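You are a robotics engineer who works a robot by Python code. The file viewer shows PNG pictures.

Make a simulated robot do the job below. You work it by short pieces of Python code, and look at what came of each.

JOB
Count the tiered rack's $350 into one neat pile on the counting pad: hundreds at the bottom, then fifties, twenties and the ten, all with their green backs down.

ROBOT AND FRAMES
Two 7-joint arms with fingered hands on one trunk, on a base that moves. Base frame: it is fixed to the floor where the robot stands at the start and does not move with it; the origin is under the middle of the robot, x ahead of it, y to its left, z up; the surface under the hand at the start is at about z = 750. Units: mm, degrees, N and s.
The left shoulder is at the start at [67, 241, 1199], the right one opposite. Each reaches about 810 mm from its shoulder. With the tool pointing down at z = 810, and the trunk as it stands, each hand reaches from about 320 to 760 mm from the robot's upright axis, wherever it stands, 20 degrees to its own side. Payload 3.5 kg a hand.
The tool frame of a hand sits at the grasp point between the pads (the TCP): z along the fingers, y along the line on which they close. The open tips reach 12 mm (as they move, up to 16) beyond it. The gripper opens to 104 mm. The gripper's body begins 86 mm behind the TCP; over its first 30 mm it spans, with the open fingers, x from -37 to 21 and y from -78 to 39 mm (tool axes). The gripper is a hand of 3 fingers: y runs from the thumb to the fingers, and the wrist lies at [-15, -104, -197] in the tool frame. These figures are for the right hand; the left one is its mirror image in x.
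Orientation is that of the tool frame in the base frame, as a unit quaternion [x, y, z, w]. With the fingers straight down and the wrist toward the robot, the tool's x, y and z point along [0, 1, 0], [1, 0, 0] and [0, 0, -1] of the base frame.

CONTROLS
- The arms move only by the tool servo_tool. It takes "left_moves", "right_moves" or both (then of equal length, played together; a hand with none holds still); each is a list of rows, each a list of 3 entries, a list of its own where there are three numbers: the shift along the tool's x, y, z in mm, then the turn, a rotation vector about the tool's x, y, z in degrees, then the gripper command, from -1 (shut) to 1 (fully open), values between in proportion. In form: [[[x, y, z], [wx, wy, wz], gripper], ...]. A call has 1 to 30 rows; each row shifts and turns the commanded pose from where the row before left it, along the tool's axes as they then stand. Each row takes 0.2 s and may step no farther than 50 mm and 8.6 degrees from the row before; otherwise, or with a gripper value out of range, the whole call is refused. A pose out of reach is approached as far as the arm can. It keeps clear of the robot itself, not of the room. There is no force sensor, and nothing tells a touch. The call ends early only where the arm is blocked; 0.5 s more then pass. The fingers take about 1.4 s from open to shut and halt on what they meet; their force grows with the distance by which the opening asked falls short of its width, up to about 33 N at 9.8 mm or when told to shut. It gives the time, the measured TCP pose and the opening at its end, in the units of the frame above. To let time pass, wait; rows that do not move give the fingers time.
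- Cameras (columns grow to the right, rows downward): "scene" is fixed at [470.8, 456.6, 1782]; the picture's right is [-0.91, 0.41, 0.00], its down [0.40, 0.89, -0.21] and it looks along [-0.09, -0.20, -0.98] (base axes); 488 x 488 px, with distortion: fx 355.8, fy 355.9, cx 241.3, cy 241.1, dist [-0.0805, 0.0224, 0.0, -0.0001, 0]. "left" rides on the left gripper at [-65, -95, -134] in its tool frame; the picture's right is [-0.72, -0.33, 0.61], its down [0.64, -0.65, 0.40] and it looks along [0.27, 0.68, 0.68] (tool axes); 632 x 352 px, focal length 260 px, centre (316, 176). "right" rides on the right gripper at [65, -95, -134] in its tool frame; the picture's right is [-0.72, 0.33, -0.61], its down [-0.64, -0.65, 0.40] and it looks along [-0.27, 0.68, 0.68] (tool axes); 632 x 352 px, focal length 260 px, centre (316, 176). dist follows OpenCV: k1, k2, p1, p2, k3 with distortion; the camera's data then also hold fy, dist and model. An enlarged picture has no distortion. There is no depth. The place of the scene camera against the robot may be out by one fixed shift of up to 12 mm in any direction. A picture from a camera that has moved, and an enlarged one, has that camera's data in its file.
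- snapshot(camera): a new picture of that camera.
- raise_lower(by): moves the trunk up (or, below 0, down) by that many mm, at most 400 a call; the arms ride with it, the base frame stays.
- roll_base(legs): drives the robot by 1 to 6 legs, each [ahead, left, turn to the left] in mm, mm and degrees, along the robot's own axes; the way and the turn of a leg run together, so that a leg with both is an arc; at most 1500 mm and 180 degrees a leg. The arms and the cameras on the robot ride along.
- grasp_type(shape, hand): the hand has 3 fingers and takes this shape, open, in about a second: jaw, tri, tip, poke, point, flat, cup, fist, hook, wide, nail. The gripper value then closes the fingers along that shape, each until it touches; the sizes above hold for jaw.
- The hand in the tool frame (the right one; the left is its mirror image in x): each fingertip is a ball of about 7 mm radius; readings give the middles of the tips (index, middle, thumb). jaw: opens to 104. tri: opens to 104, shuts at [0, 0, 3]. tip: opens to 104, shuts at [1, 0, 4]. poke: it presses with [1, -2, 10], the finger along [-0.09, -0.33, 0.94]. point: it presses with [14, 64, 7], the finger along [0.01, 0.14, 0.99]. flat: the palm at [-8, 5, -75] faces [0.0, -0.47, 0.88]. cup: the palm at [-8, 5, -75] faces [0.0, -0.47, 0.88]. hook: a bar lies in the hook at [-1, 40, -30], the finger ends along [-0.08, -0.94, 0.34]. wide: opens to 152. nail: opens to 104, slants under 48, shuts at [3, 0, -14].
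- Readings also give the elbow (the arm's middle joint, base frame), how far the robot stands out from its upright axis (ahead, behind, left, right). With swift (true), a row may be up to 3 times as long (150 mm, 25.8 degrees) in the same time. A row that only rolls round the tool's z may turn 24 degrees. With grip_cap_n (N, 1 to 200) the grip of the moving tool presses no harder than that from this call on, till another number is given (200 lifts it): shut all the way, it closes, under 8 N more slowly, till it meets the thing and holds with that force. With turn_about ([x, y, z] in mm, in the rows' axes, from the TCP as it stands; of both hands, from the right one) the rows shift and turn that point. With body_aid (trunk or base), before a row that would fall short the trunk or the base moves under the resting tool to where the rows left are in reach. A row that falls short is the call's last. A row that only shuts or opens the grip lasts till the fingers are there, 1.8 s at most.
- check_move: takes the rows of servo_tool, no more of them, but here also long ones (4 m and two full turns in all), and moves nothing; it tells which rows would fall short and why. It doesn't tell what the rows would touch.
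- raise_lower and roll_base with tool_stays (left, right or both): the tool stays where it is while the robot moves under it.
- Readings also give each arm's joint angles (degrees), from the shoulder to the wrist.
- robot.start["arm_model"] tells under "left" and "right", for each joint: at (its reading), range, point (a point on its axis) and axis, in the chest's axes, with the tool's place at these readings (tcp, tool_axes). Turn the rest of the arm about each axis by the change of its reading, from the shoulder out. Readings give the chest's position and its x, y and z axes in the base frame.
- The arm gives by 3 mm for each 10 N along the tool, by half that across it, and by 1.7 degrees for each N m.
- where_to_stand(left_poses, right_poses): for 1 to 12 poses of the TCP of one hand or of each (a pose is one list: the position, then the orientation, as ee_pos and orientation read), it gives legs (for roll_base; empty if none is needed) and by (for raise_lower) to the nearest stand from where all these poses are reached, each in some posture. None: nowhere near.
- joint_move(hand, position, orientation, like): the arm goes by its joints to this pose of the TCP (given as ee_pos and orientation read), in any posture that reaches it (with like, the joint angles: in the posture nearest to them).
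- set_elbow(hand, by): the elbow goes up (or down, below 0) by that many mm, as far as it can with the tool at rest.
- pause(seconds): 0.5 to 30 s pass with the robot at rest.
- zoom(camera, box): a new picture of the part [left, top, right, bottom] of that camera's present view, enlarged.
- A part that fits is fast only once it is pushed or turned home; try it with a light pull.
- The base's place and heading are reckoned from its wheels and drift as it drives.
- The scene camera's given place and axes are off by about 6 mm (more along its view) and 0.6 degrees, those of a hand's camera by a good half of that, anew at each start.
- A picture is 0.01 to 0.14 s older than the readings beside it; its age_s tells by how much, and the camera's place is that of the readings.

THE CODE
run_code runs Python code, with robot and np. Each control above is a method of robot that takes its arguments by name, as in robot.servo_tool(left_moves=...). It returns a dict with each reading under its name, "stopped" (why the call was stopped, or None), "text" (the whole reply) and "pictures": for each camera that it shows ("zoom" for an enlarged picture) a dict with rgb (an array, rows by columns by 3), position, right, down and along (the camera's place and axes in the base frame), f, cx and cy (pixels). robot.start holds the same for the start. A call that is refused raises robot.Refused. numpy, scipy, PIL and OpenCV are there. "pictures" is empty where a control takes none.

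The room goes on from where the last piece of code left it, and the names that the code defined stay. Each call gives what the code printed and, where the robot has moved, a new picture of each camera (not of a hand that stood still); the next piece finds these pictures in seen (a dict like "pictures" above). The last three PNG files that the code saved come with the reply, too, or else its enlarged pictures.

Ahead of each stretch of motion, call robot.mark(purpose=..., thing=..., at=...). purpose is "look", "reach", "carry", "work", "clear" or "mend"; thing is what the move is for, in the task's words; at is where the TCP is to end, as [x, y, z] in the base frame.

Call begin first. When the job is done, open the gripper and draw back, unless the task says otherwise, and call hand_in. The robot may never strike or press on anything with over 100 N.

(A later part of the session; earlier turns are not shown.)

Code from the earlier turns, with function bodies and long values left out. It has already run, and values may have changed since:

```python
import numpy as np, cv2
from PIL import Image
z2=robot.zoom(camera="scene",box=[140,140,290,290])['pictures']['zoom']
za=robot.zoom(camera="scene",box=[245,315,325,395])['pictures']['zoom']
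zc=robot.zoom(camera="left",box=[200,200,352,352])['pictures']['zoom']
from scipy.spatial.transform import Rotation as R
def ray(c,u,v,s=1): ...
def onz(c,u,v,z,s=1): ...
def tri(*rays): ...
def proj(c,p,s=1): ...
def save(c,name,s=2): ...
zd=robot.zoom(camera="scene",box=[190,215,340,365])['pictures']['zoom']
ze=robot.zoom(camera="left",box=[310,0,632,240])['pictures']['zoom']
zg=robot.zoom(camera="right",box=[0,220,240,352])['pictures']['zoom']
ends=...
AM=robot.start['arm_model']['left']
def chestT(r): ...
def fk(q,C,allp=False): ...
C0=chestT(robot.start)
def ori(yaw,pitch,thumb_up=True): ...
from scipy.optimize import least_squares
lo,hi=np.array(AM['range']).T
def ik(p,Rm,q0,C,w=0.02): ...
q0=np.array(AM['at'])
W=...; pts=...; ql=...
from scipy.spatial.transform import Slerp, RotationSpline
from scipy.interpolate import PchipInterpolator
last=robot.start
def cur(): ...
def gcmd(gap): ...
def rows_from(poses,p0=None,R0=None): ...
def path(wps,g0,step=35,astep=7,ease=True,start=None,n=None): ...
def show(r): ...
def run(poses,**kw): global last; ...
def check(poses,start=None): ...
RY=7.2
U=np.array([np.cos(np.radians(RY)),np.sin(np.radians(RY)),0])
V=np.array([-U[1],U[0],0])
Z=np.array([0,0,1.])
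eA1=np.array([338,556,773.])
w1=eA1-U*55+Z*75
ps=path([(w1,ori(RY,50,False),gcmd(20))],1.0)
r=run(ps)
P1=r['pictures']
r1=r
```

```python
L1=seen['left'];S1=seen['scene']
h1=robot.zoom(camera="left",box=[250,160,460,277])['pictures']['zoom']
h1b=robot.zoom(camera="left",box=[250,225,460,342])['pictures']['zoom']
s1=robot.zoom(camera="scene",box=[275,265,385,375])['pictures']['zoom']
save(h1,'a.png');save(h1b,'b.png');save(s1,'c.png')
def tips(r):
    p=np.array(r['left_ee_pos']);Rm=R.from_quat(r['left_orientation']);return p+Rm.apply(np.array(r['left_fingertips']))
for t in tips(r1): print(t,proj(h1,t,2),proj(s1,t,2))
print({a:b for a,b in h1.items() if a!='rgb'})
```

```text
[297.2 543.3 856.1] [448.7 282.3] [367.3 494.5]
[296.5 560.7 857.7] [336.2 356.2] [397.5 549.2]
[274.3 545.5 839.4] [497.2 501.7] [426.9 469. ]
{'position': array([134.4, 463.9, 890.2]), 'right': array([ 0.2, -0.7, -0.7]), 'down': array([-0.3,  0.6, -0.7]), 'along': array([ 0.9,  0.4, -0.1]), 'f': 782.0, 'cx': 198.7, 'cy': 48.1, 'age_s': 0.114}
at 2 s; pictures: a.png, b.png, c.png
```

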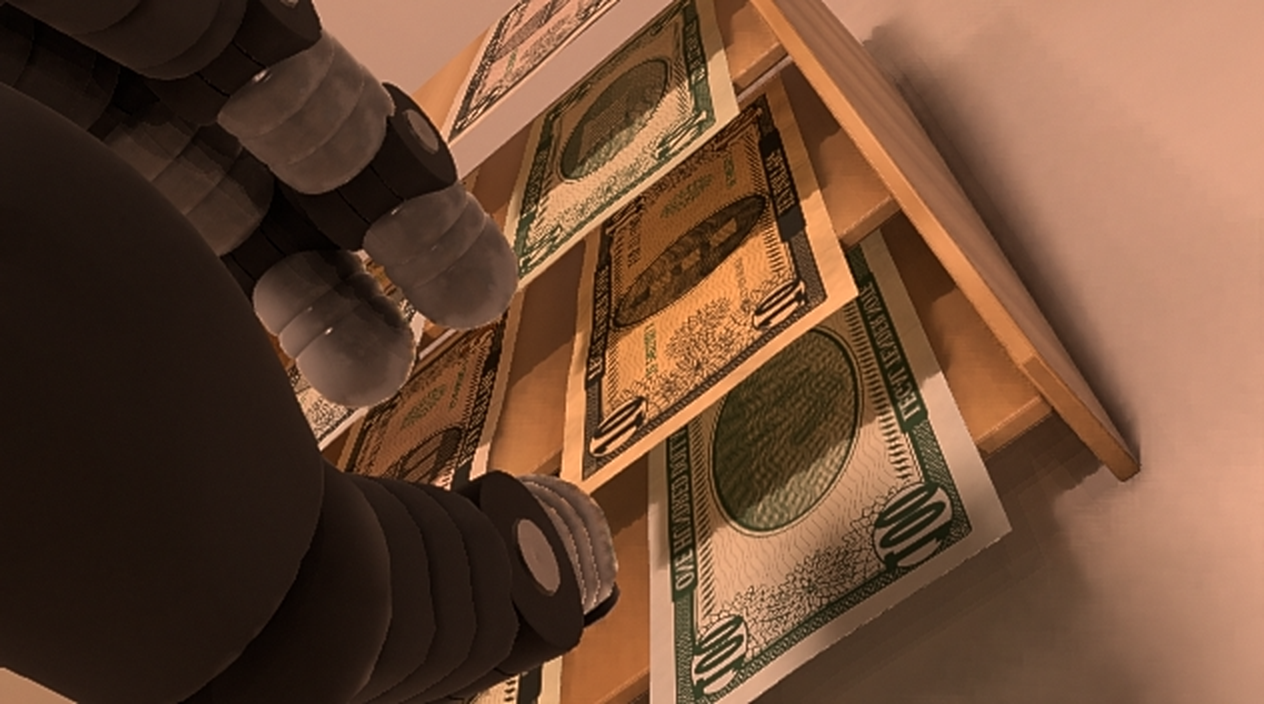

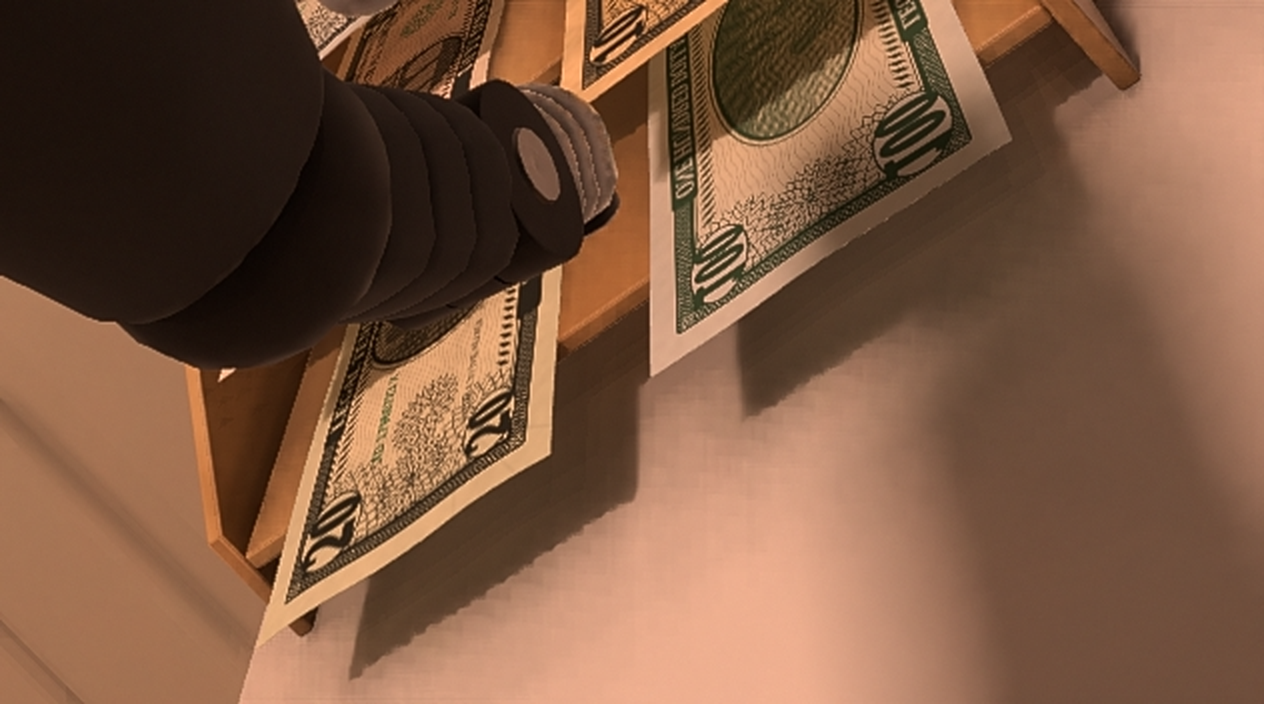

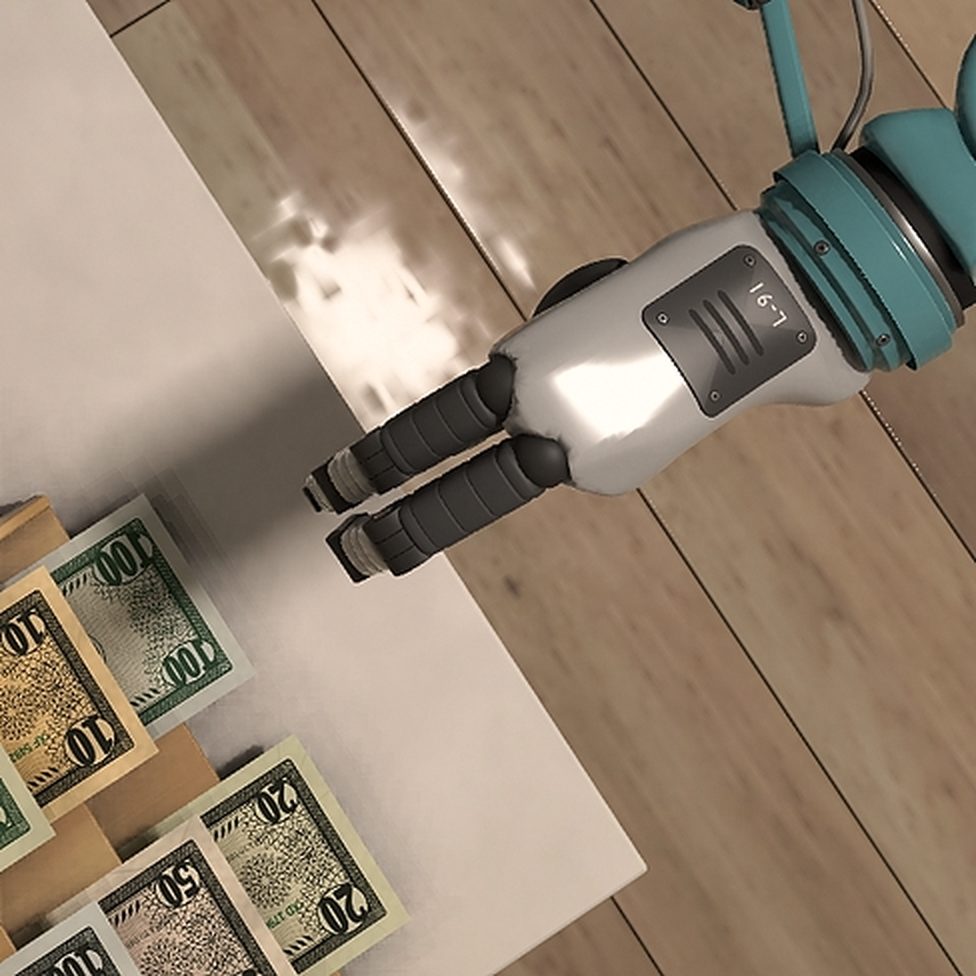

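```python
OBS=[]  # (camkind, cam, name, u, v, s, sigma_px)
KN={}   # known points name->(xyz,sigma)
def ob(kind,c,name,u,v,s=2,sg=3): OBS.append((kind,c,name,u,v,s,sg))
for k,(a,b) in ends.items():
    ob('s',za,k+'r',*a);ob('s',za,k+'l',*b)
for n,u,v in [('B3l',511,522),('B2l',598,639),('B2r',722,525),('B1r',816,650),('A1l',860,607)]: ob('l',zc,n,u,v)
for n,u,v in [('A1r',1012,529),('A2r',858,295),('A3r',738,114)]: ob('l',h1,n,u,v)
for n,u,v in [('A1l',651,377),('B1r',551,454),('B1l',257,644)]: ob('l',h1b,n,u,v)
ob('s',z2,'padFL',282,244,1,1.5);ob('l',ze,'padFL',1108,352);ob('s',z2,'padBL',175,305,1,1.5);ob('l',ze,'padBL',860,262)
ob('s',z2,'padBR',70,133,1,1.5);ob('s',z2,'padFR',177,77,1,1.5)
ob('r',zg,'padBL',422,226,2,4);ob('r',zg,'padBR',1135,510,2,4)
for n,a,b in [('d1',(327,170),(849,452)),('d2',(443,358),(665,620)),('d3',(187,515),(497,463)),('d4',(72,318),(632,326)),('d5',(165,180),(612,160)),('d6',(303,412),(405,385)),('d7',(240,450),(374,352))]:
    ob('s',zd,n,*a,2,5);ob('l',ze,n,*b,2,5)
t=tips(r1)
KN['i1']=(t[0],1.0);KN['m1']=(t[1],1.0)
ob('l',h1,'i1',460,270,2,8);ob('l',h1,'m1',355,345,2,8);ob('s',s1,'i1',328,487,2,8);ob('s',s1,'m1',358,545,2,8)
def adj(c,x):
    M=np.c_[c['right'],c['down'],c['along']];M2=M@R.from_rotvec(np.radians(x[3:])).as_matrix()
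    d=dict(c);d['position']=np.array(c['position'])+M@x[:3];d['right'],d['down'],d['along']=M2.T;return d
CAL={}
def bundle(verbose=True):
    names=sorted({o[2] for o in OBS});idx={n:i for i,n in enumerate(names)}
    X0=[]
    for n in names:
        rs=[ray(o[1],o[3],o[4],o[5]) for o in OBS if o[2]==n]
        if n in KN: X0.append(KN[n][0])
        elif len(rs)>1: X0.append(tri(*rs)[0])
        else:
            z=773+26*(int(n[1])-1) if n[1].isdigit() else 760
            o,d=rs[0];X0.append(o+d*(z-o[2])/d[2])
    def f(x,rep=False):
        cal={'s':x[:6],'l':x[6:12],'r':x[12:18]};z1,dz,zp,w=x[18:22];X=x[22:].reshape(-1,3);res=[]
        for kind,c,n,u,v,s,sg in OBS:
            e=(proj(adj(c,cal[kind]),X[idx[n]],s)-[u,v]);res+=list(e/sg)
            if rep and np.abs(e).max()>2*sg: print('  big',kind,n,e)
        res+=list(x[:3]/[7,7,10])+list(x[3:6]/0.45)+list(x[6:9]/2.5)+list(x[9:12]/0.3)+list(x[12:15]/2.5)+list(x[15:18]/0.3)
        for n in names:
            if n in KN: res+=list((X[idx[n]]-KN[n][0])/KN[n][1])
            if n[0] in 'AB' and n[1].isdigit():
                res.append((X[idx[n]][2]-z1-dz*(int(n[1])-1))/0.5)
                if n[2]=='r' and n[:2]+'l' in idx: res.append((np.linalg.norm(X[idx[n]]-X[idx[n[:2]+'l']])-w)/0.5)
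            if n.startswith('pad'): res.append((X[idx[n]][2]-zp)/0.7)
        return np.array(res)
    s=least_squares(f,np.r_[np.zeros(18),773,26,760,65,np.ravel(X0)]);x=s.x
    CAL.update({'s':x[:6],'l':x[6:12],'r':x[12:18]});f(x,True)
    cov=np.linalg.inv(s.jac.T@s.jac);sd=np.sqrt(np.diag(cov))
    PT={n:x[22:].reshape(-1,3)[i] for n,i in idx.items()}
    if verbose:
        print('cost',s.cost,{k:np.round(v,2).tolist() for k,v in CAL.items()},'z1,dz,zpad,w',x[18:22],'sd',sd[18:22])
    return PT
PT=bundle()
for k in ends: print(k,(PT[k+'r']+PT[k+'l'])/2)
for n in PT:
    if n[0] in 'pd': print(n,PT[n])
print('rack foot',onz(adj(h1,CAL['l']),1140,470,750,2), tri(ray(adj(h1,CAL['l']),1140,470,2),ray(adj(zc,CAL['l']),1022,382,2)))
# thumb profile in the tool plane x=0
def toolray(c,r,u,v,s=2):
    o,d=ray(c,u,v,s);Rm=R.from_quat(r['left_orientation']);return Rm.inv().apply(o-r['left_ee_pos']),Rm.inv().apply(d)
def onx(c,r,u,v,x=0,s=2):
    o,d=toolray(c,r,u,v,s);return o+d*(x-o[0])/d[0]
for uv,x in [((538,165),-10),((615,215),-5),((570,260),-6),((410,328),-6),((240,368),-8)]: print(uv,onx(adj(h1b,CAL['l']),r1,*uv,x))
for uv,x in [((422,128),-15),((298,0),-15)]: print(uv,onx(adj(h1,CAL['l']),r1,*uv,x))
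```

```text
cost 13.005829024043678 {'s': [6.69, 2.91, -5.55, 0.17, 0.18, 0.51], 'l': [-2.06, 1.12, 2.9, -0.03, 0.15, -0.43], 'r': [1.39, -0.05, -0.04, -0.04, 0.16, -0.01]} z1,dz,zpad,w [769.8  25.6 767.8  65.4] sd [0.8 0.5 4.  0.5]
A1 [336.3 560.2 770. ]
A2 [377.4 564.8 795.2]
A3 [418.7 569.8 821. ]
A4 [460.5 574.5 846.5]
B1 [326.1 646.7 769.8]
B2 [367.1 651.5 795.4]
B3 [408.2 657.3 821. ]
d1 [378.2 268.3 827.8]
d2 [367.6 363.  824.7]
d3 [493.  377.9 824. ]
d4 [503.6 282.  825.9]
d5 [446.7 274.7 960.8]
d6 [435.7 374.5 958.5]
d7 [462.3 377.1 958.6]
padBL [488.5 176.7 767.6]
padBR [514.  -18.  767.8]
padFL [376.3 163.5 767.8]
padFR [399.1 -29.  767.8]
rack foot [369.8 514.5 750. ] (array([371. , 515.5, 749.6]), [0.8, 0.8])
(538, 165) [-10.  -31.5 -17.7]
(615, 215) [ -5.  -28.4   5. ]
(570, 260) [ -6.  -36.9 -11. ]
(410, 328) [ -6.  -47.4 -39.7]
(240, 368) [ -8.  -54.3 -61.8]
(422, 128) [-15.   23.3  -9.5]
(298, 0) [-15.   34.7 -25.8]
at 2 s; pictures: none, as the robot has not moved
```

```python
sn=robot.snapshot(camera="left");print(sn['text']);print(sn.keys())
print(r1['text'])
print(robot.check_move(left_moves=[[[0,0,0],[0,0,0],gcmd(20)]])['text'])
print(tips(r1))
h1c=robot.zoom(camera="left",box=[270,170,390,290])['pictures']['zoom']
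def overlay(c,pts,name,s=2,rad=None,col=(0,255,255)):
    im=np.array(Image.fromarray(c['rgb']).resize((int(c['rgb'].shape[1]*s),int(c['rgb'].shape[0]*s)),Image.LANCZOS))
    for p in pts:
        uv=proj(c,p,s);rr=4 if rad is None else int(rad*c['f']*s/np.linalg.norm(p-c['position']))
        cv2.circle(im,tuple(int(round(x)) for x in uv),rr,col,1)
    Image.fromarray(im).save(name)
overlay(adj(h1c,CAL['l']),tips(r1),'a.png',rad=7)
```

```text
taken
dict_keys(['stopped', 'text', 'taken', 'pictures'])
time: 2.1
left_ee_pos: [283.5, 547.8, 849.8]
left_orientation: [0.621, 0.704, 0.257, 0.228]
left_finger_gap: 20.6
left_shape: jaw
left_fingertips: [[-6.2, 14.0, 3.6], [11.2, 16.2, 3.3], [-1.1, -13.9, 1.9]]
left_joint angles: [-20.8, 5.5, 63.8, 104.8, 97.2, -53.2, -73.0]
left_elbow: [-60.7, 293.0, 931.5]
right_ee_pos: [523.7, 53.7, 1092.6]
right_orientation: [0.707, 0.707, 0.0, 0.001]
right_finger_gap: 103.6
right_shape: jaw
right_fingertips: [[6.4, 58.4, 3.1], [-10.8, 58.9, 3.5], [-0.2, -59.3, 2.4]]
right_joint angles: [96.5, 1.7, -71.6, 87.5, 50.4, -101.8, 75.2]
right_elbow: [369.1, -222.2, 1201.8]
left joints allow a turn about the tool's z of: [200.0, -30.0]
trunk travel left (down, up): [-296.0, 458.0]
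robot x, y, heading: [-2.0, -3.4, -0.1]
stands out: [600.0, 240.0, 589.0, 302.0]
chest position: [47.0, 0.0, 1202.9]
chest axes: [[0.9915, 0.0, -0.1301], [0.0, 1.0, 0.0], [0.1301, 0.0, 0.9915]]
every row is in reach
left fingertips at the last pose, as now bent (base frame): [[297.0, 545.0, 856.0], [296.0, 562.0, 858.0], [274.0, 547.0, 839.0]]
[[297.2 543.3 856.1]
 [296.5 560.7 857.7]
 [274.3 545.5 839.4]]
at 2 s; pictures: scene, a.png
```

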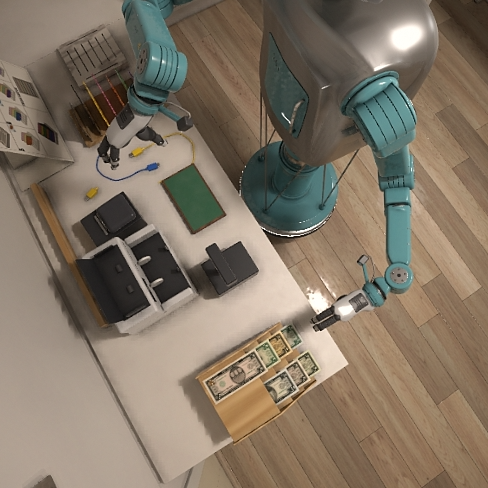

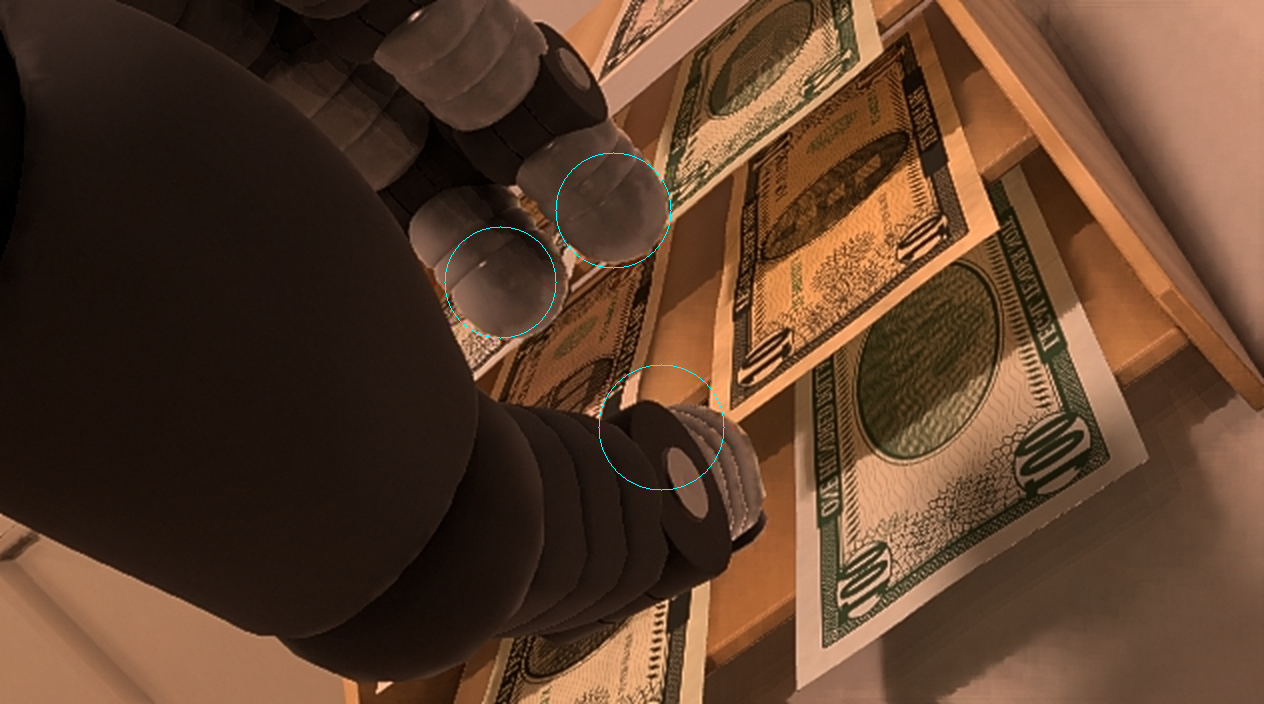

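```python
eA1=(PT['A1r']+PT['A1l'])/2
pg=eA1-U*12;pg[2]=780
ps=path([(pg-U*14+Z*14,ori(RY,43,False),gcmd(20)),(pg,ori(RY,42,False),gcmd(20))],gcmd(20),step=22)
r2=run(ps)
h2=robot.zoom(camera="left",box=[250,135,460,252])['pictures']['zoom']
h2b=robot.zoom(camera="left",box=[230,200,440,317])['pictures']['zoom']
s2=robot.zoom(camera="scene",box=[260,295,350,385])['pictures']['zoom']
P=[PT[k+e] for k in ends for e in 'rl']
overlay(adj(h2,CAL['l']),P,'a.png');overlay(adj(h2b,CAL['l']),P,'b.png');overlay(adj(s2,CAL['s']),P+list(tips(r2)),'c.png')
```

```text
t 3.7 stopped None pos [323.9 559.8 779.9] pitch 42.1 yaw 7.4 xz 0.3 gap 18.5
 q [-7.3, 6.1, 63.7, 81.0, 106.2, -57.8, -98.6] elbow [3.8, 297.7, 909.3] tips [[-5.7, 17.4, 3.8], [10.4, 17.5, 4.3], [-0.2, -17.8, 2.0]] chest [47.0, 0.0, 1202.9]
at 4 s; pictures: scene, left, a.png, b.png, c.png
```

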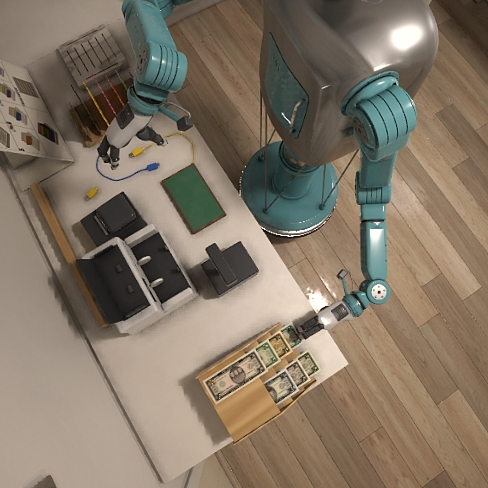

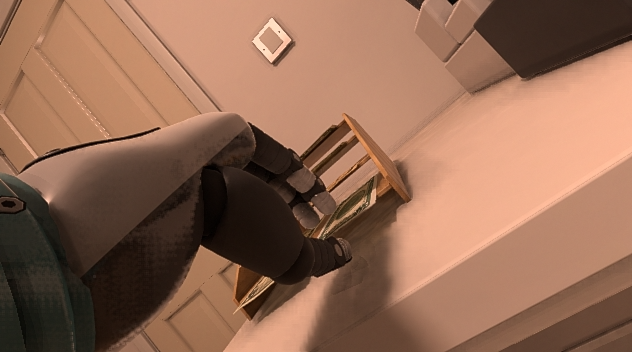

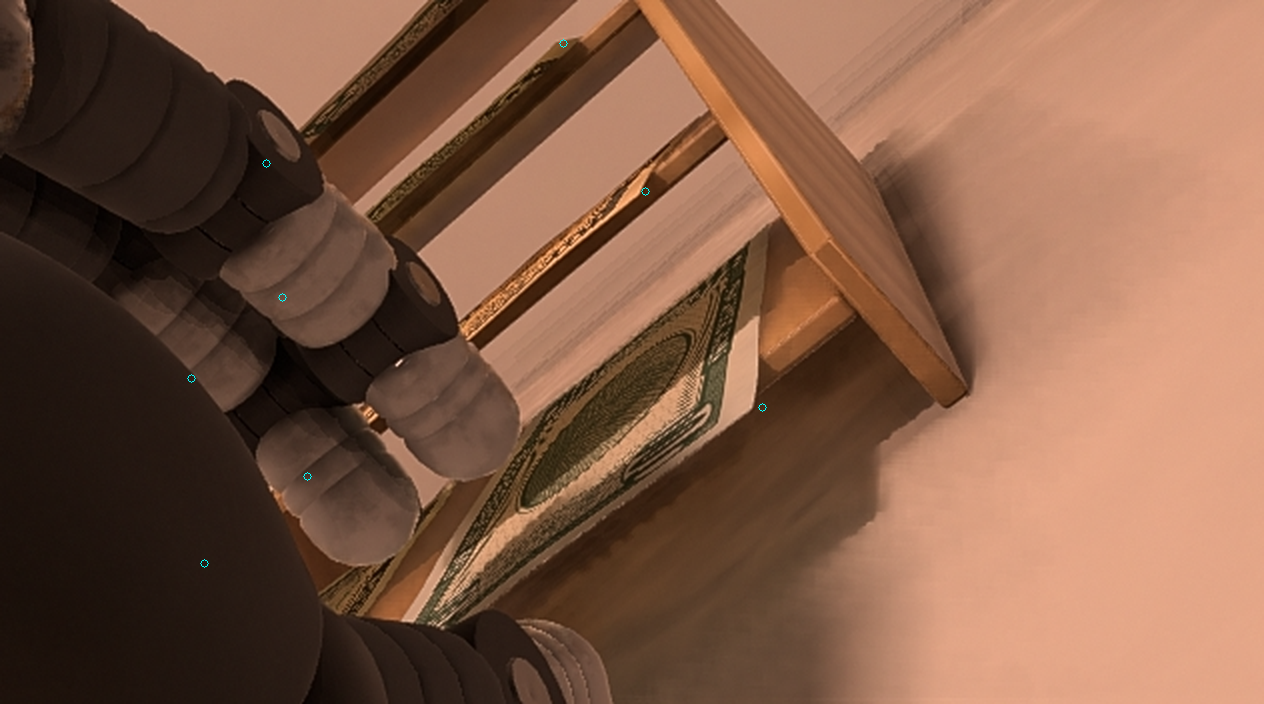

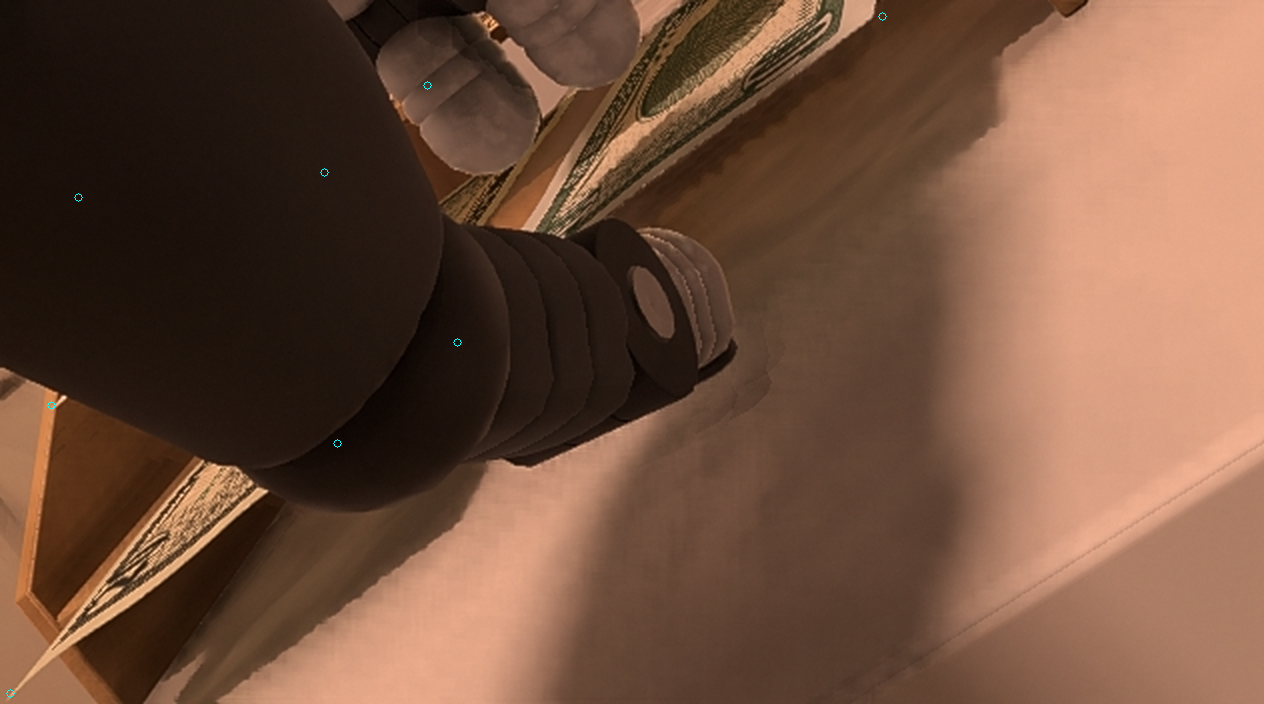

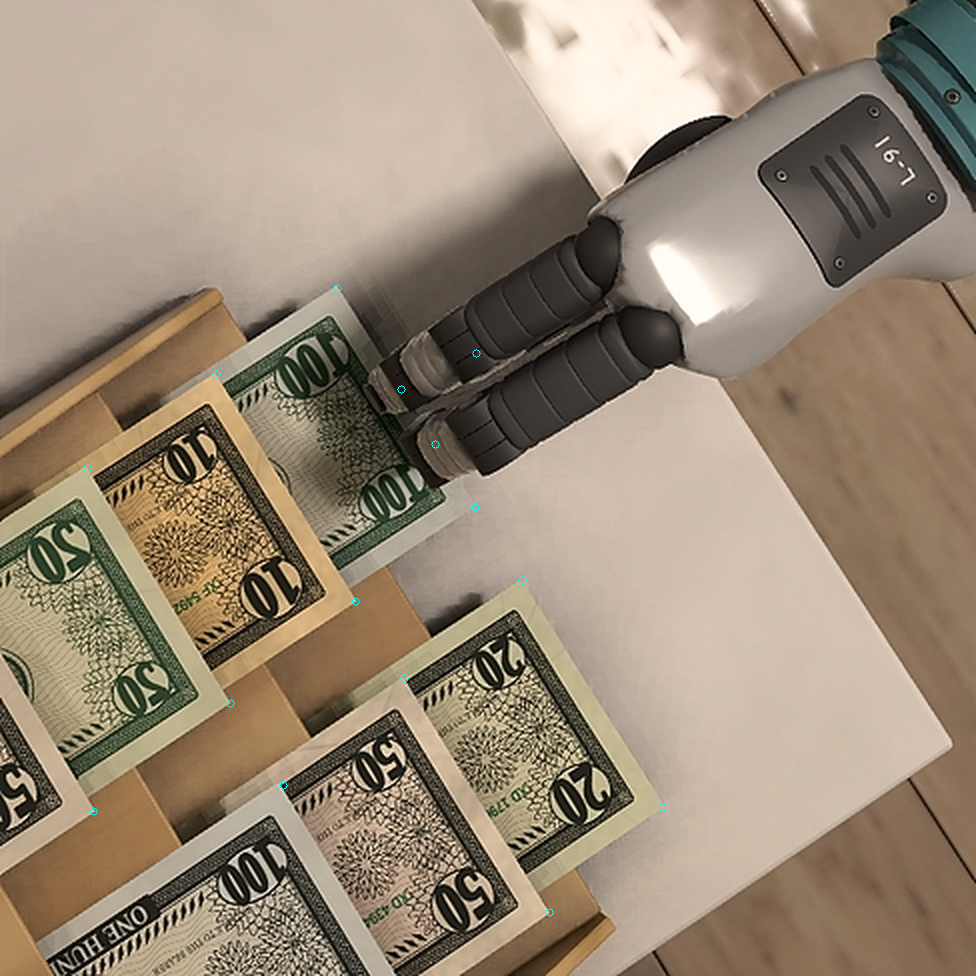

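```python
OBS[:]=[o for o in OBS if o[2] not in('i1','m1')];KN.clear()
def tipsn(r,gap):
    p=np.array(r['left_ee_pos']);Rm=R.from_quat(r['left_orientation']);return p+Rm.apply([[-6,7+gap/2,3.8],[11,7+gap/2,4],[0,-7.8-gap/2,2.7]])
t=tipsn(r1,20)
for n,p in zip(['i1','m1','t1'],t): KN[n]=(p,0.8)
ob('l',h1c,'i1',614,207,2,5);ob('l',h1c,'m1',508,279,2,5);ob('l',h1c,'t1',704,466,2,7)
ob('s',s1,'i1',328,487,2,8);ob('s',s1,'m1',358,545,2,8)
ob('l',h2,'A1r',754,409);ob('l',h2b,'B1l',4,702,2,4);ob('l',h2,'A2r',642,192,2,5)
ob('l',h2,'foot',968,393);ob('l',h1,'foot',1140,470);ob('l',zc,'foot',1022,382)
PT=bundle()
for k in ends: print(k,(PT[k+'r']+PT[k+'l'])/2)
for n in PT:
    if n[0] in 'pf': print(n,PT[n])
print(tipsn(r2,20))
for uv,x in [((735,345),-4),((695,390),-7),((525,465),-4),((655,302),-9)]:
    q=onx(adj(h2b,CAL['l']),r2,*uv,x);print(uv,q,cur()[0]+cur()[1].apply(q))
```

```text
cost 20.527475229733714 {'s': [5.95, 3.78, -3.46, 0.09, 0.23, 0.44], 'l': [-2.88, 0.05, 5.48, -0.29, 0.13, -0.24], 'r': [0.51, -0.85, 0.01, 0.04, 0.07, 0.08]} z1,dz,zpad,w [771.1  25.2 766.2  65.2] sd [0.6 0.4 3.8 0.4]
A1 [336.9 561.7 771.3]
A2 [377.9 566.2 796.1]
A3 [419.1 571.3 821.5]
A4 [460.8 576.  846.7]
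B1 [326.6 647.9 770.9]
B2 [367.6 652.7 796.3]
B3 [408.6 658.5 821.6]
foot [370.3 516.6 751.6]
padBL [489.1 179.2 766.1]
padBR [514.7 -15.7 766.2]
padFL [377.4 165.9 766.3]
padFR [400.1 -26.5 766.2]
[[338.8 555.6 789.9]
 [336.8 572.5 789.9]
 [314.  558.6 764.9]]
(735, 345) [ -4.  -22.6   6.9] [314.4 554.7 758.5]
(695, 390) [ -7.  -33.2 -12.7] [293.3 549.  763.7]
(525, 465) [ -4.  -42.2 -38. ] [268.4 548.8 774. ]
(655, 302) [ -9.  -26.7 -17.1] [294.7 547.1 771.5]
at 4 s; pictures: none, as the robot has not moved
```

```python
eA1=(PT['A1r']+PT['A1l'])/2
Rf=ori(RY,42,False);g=gcmd(20)
def at(e,u,z,v=0):
    p=e+U*u+V*v;p[2]=z;return p
ps=[(at(eA1,-6,777),Rf,g),(at(eA1,4,776.5),Rf,g),(at(eA1,12,776.5),Rf,g),(at(eA1,12.5,777),Rf,g),(at(eA1,12.5,780),Rf,gcmd(12)),(at(eA1,12.5,784),Rf,gcmd(4)),(at(eA1,12.5,784),Rf,-1)]
r3=run(ps,grip_cap_n=12)
h3=robot.zoom(camera="left",box=[250,150,460,267])['pictures']['zoom']
s3=robot.zoom(camera="scene",box=[260,295,350,385])['pictures']['zoom']
save(h3,'a.png');save(s3,'b.png')
```

```text
t 6.2 stopped None pos [349.4 563.8 784.5] pitch 41.9 yaw 7.4 xz -0.0 gap 0.0
 q [-4.6, 7.6, 61.9, 80.0, 104.4, -55.8, -97.3] elbow [16.9, 306.5, 908.5] tips [[-7.6, 4.8, 6.0], [10.8, 2.2, 5.8], [-1.0, -8.7, 5.0]] chest [47.0, 0.0, 1202.9]
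at 7 s; pictures: scene, left, a.png, b.png
```

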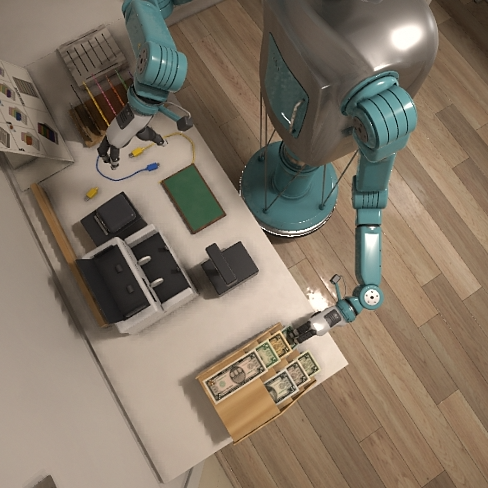

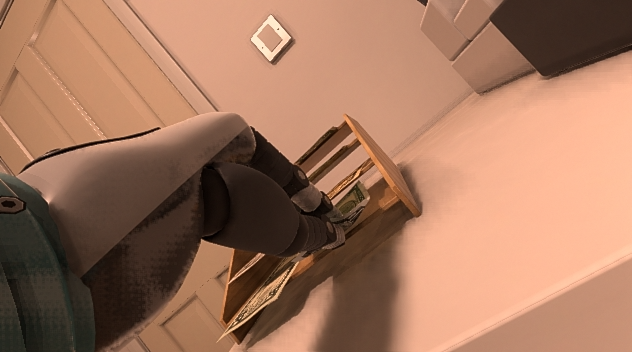

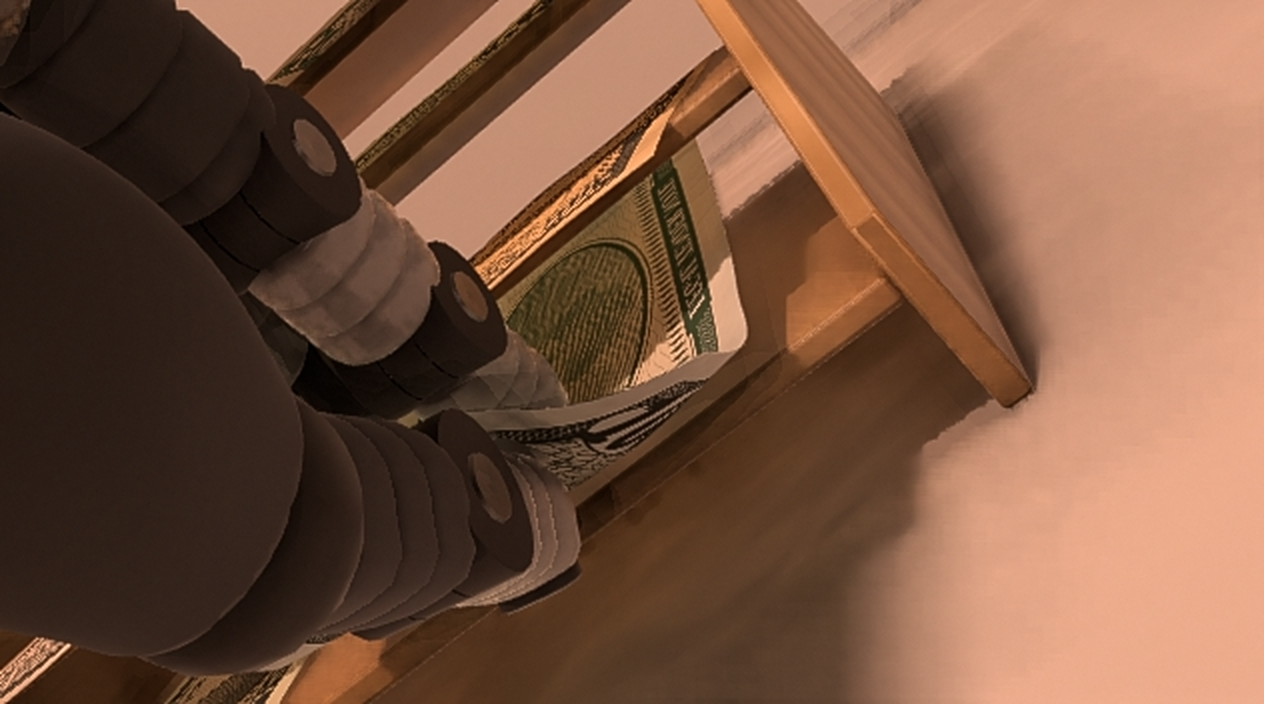

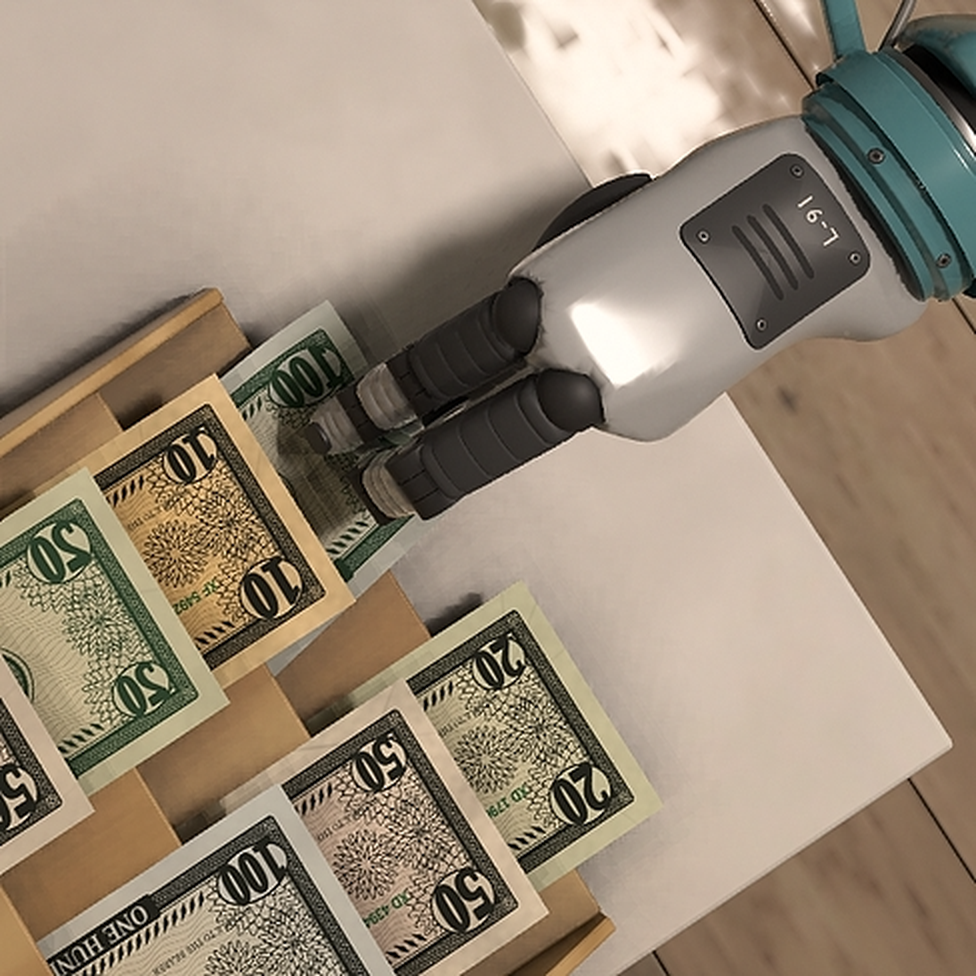

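```python
robot.mark(purpose="carry",thing="hundred from the lowest tier",at=[436,135,790])
ps=path([(at(eA1,-60,788,-2),Rf,-1),(at(eA1,-115,810,-5),Rf,-1),(at(eA1,-125,880,-15),ori(RY,55,False),-1)],-1,step=25)
r4=run(ps)
h4=robot.zoom(camera="left",box=[230,120,632,352])['pictures']['zoom']
s4=robot.zoom(camera="scene",box=[255,265,385,395])['pictures']['zoom']
save(h4,'a.png');save(s4,'b.png')
```

```text
t 9.7 stopped None pos [215.6 531.1 879. ] pitch 55.1 yaw 7.3 xz 0.0 gap 0.0
 q [-32.4, 1.9, 69.6, 115.5, 99.3, -56.1, -65.8] elbow [-117.4, 278.6, 963.0] tips [[-5.8, 5.1, 3.9], [10.6, 1.0, 4.3], [-0.1, -5.7, 4.2]] chest [47.3, 0.0, 1202.4]
at 11 s; pictures: scene, left, a.png, b.png
```

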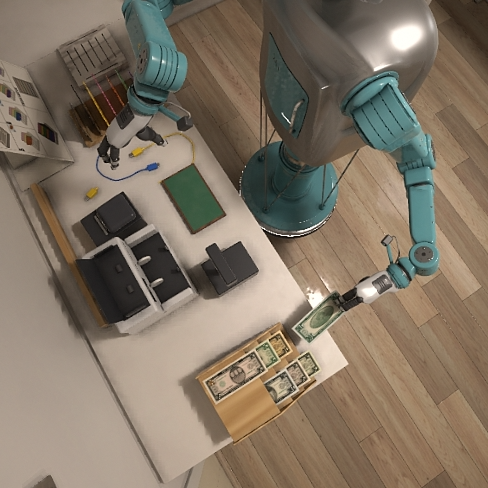

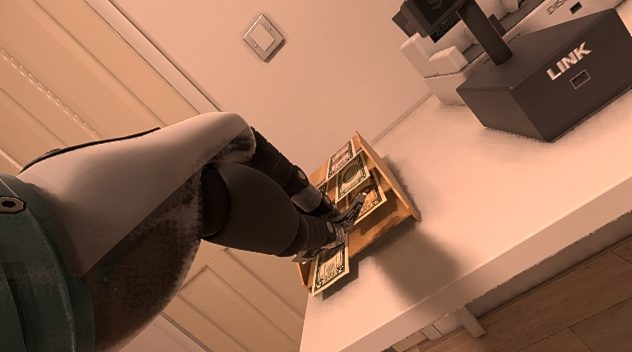

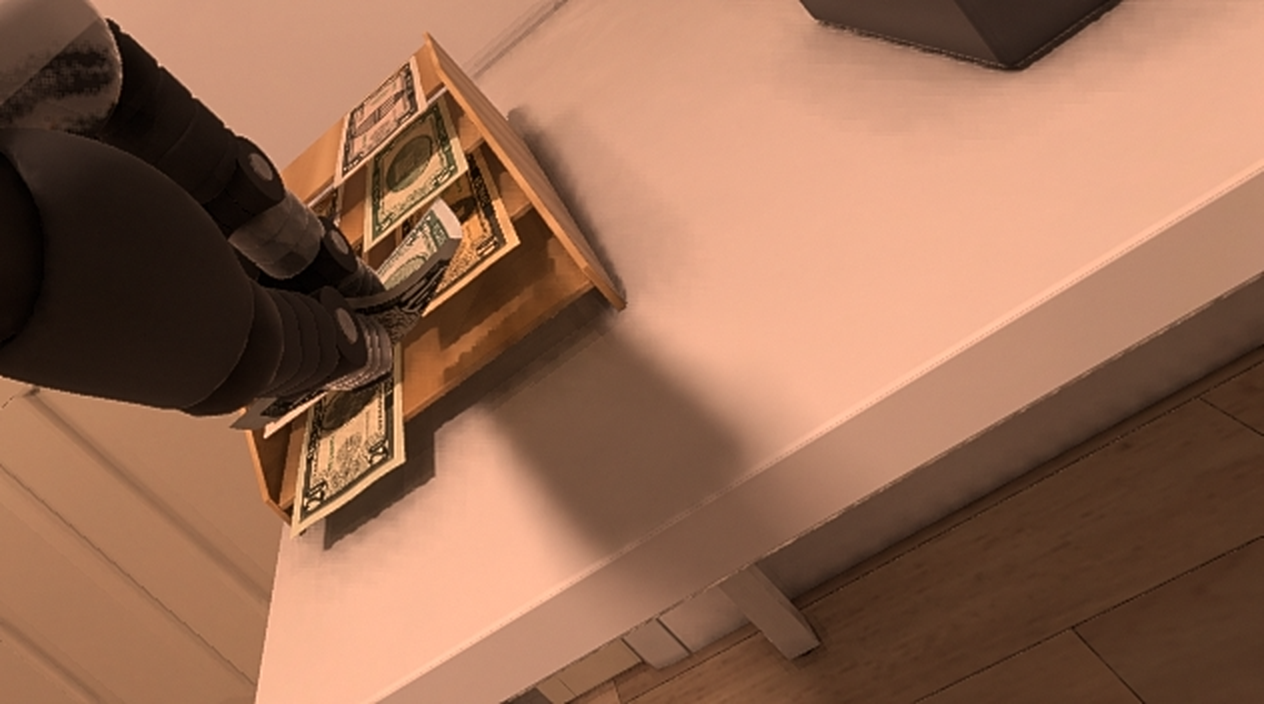

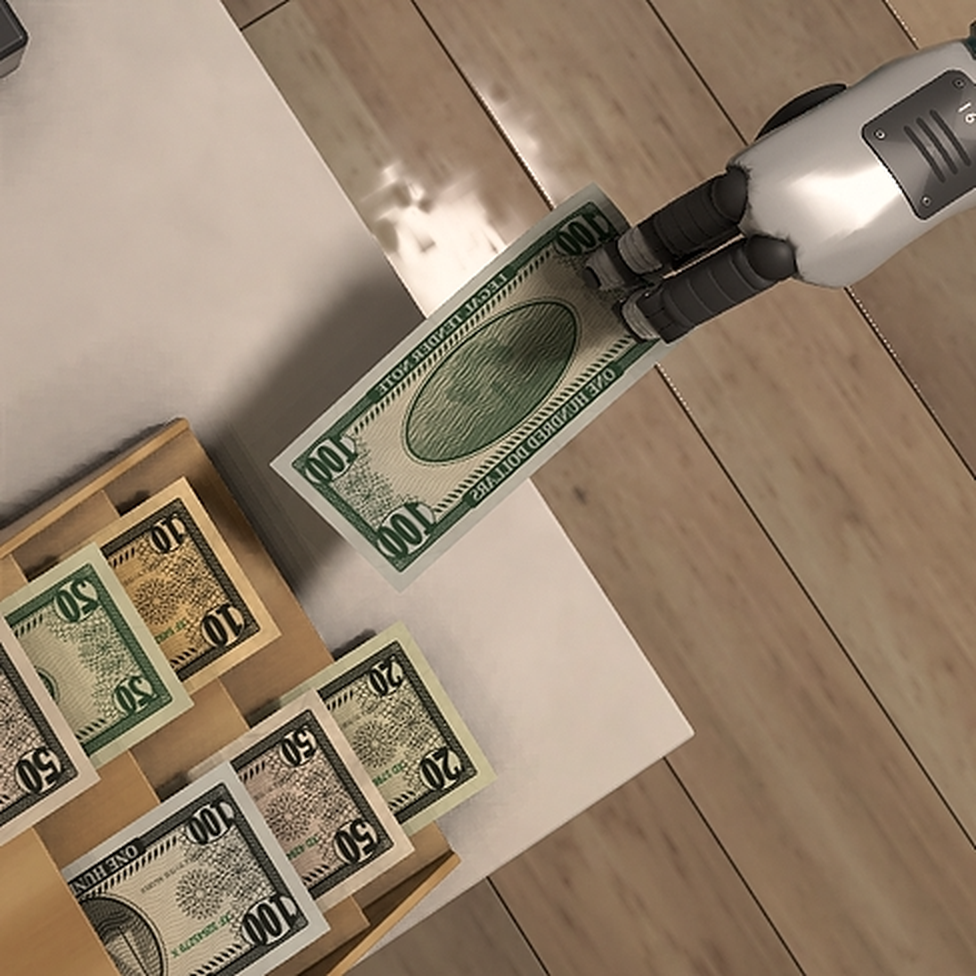

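```python
h4b=robot.zoom(camera="left",box=[280,180,400,270])['pictures']['zoom']
s4b=robot.zoom(camera="scene",box=[285,275,367,357])['pictures']['zoom']
im=np.clip((h4b['rgb']/255.)**0.6*255,0,255).astype(np.uint8)
Image.fromarray(im).resize((1264,704),Image.LANCZOS).save('a.png');save(s4b,'b.png')
```

```text
at 11 s; pictures: a.png, b.png
```

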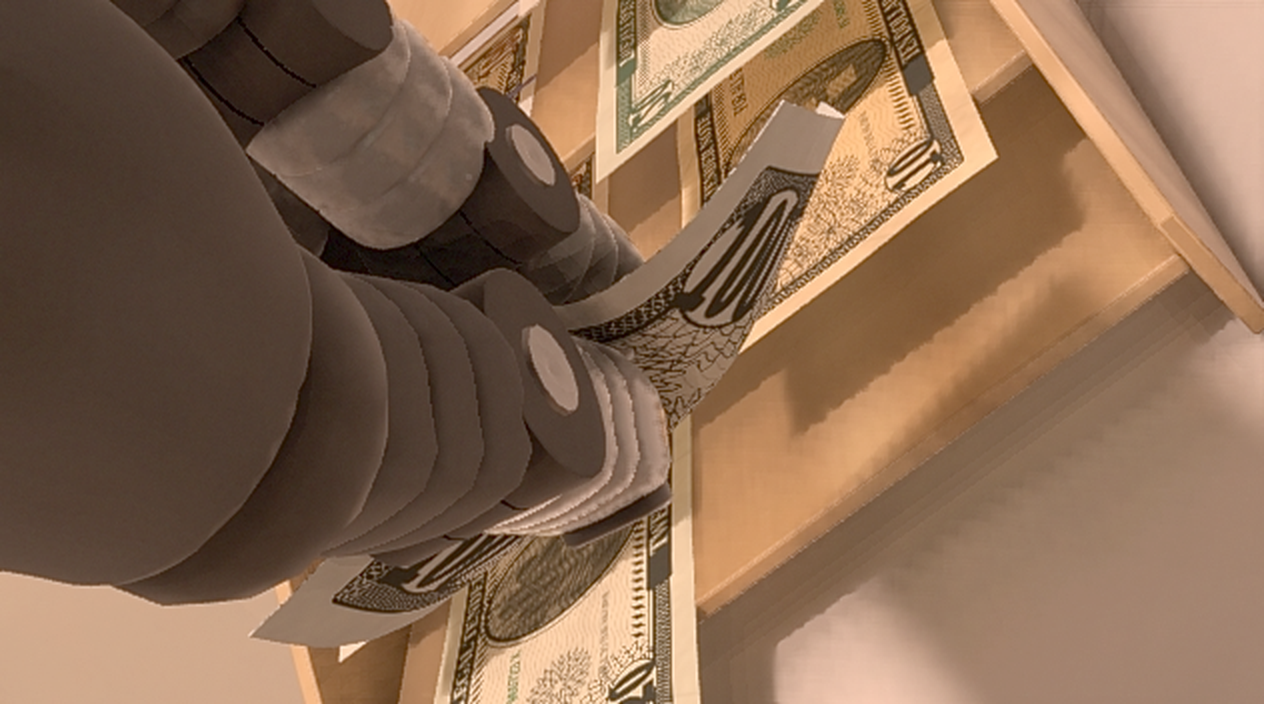

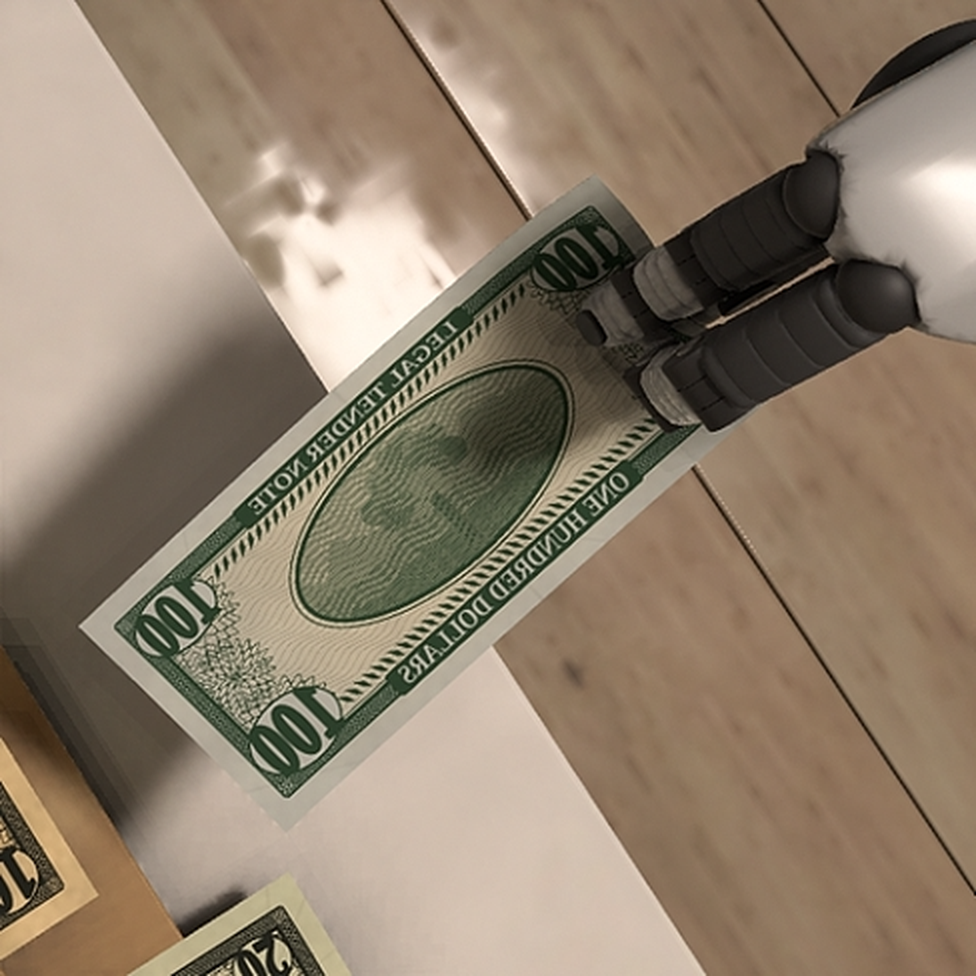

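```python
def totool(r,p): return R.from_quat(r['left_orientation']).inv().apply(np.array(p)-r['left_ee_pos'])
cl=lambda c:adj(c,CAL['l']);cs=lambda c:adj(c,CAL['s'])
hr,e=tri(ray(cl(h4b),783,100,2),ray(cs(s4b),595,175,2));print('held right',hr,e,totool(r4,hr))
p,e=tri(ray(cl(h4b),823,102,2),ray(cs(s4b),78,627,2));print('free right?',p,e,totool(r4,p),np.linalg.norm(p-hr))
p,e=tri(ray(cl(h4),440,197,2),ray(cs(s4),270,463,2));print('free right h4',p,e,totool(r4,p),np.linalg.norm(p-hr))
o,d=ray(cl(h4b),250,635,2)
for s in range(150,200,5):
    q=o+d*s;print(s,q,totool(r4,q),np.linalg.norm(q-hr).round(1))
for z in range(780,900,15):
    a=onz(cs(s4b),78,627,z,2);b=onz(cs(s4b),286,831,z,2);print(z,a,b,np.linalg.norm(a-hr).round(1),np.linalg.norm(a-b).round(1),proj(cl(h4b),a,2),proj(cl(h4b),b,2))
h4c=robot.zoom(camera="left",box=[280,180,400,270])['pictures']['zoom']
save(h4c,'a.png')
```

```text
held right [217.3 498.2 885.6] [0.6, 0.6] [-32.8   1.8  -6.8]
free right? [355.5 540.8 831.7] [0.5, 0.5] [ -8.   87.8 118.9] 154.27589273738604
free right h4 [356.2 538.5 842.6] [0.2, 0.2] [-10.4  94.4 110.1] 150.82868113551982
150 [185.  543.4 889. ] [ 16.1 -18.  -24.7] 55.7
155 [188.6 546.5 887.4] [ 18.7 -15.6 -21.1] 56.2
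160 [192.2 549.6 885.8] [ 21.3 -13.3 -17.5] 57.2
165 [195.8 552.6 884.2] [ 23.9 -10.9 -13.9] 58.5
170 [199.4 555.7 882.6] [ 26.5  -8.6 -10.4] 60.3
175 [203.  558.8 881. ] [29.  -6.2 -6.8] 62.4
180 [206.6 561.9 879.5] [31.6 -3.9 -3.2] 64.8
185 [210.3 564.9 877.9] [34.2 -1.5  0.3] 67.5
190 [213.9 568.  876.3] [36.8  0.8  3.9] 70.5
195 [217.5 571.1 874.7] [39.4  3.2  7.5] 73.6
780 [349.6 544.5 780. ] [326.  606.5 780. ] 175.4 66.3 [1028.6  367.1] [712.8 662.1]
795 [351.3 543.3 795. ] [328.1 604.3 795. ] 167.9 65.3 [971.  289.9] [658.9 582.5]
810 [353.1 542.  810. ] [330.2 602.2 810. ] 161.4 64.3 [912.9 212. ] [604.5 502.1]
825 [354.9 540.8 825. ] [332.4 600.  825. ] 156.2 63.3 [854.2 133.3] [549.7 421. ]
840 [356.6 539.6 840. ] [334.5 597.9 840. ] 152.3 62.4 [795.   53.9] [494.3 339.1]
855 [358.4 538.4 855. ] [336.6 595.8 855. ] 149.8 61.4 [735.2 -26.2] [438.4 256.5]
870 [360.1 537.2 870. ] [338.7 593.6 870. ] 148.8 60.4 [ 674.9 -107. ] [381.9 173. ]
885 [361.9 536.  885. ] [340.8 591.5 885. ] 149.4 59.4 [ 614.  -188.7] [324.9  88.8]
at 11 s; pictures: a.png
```

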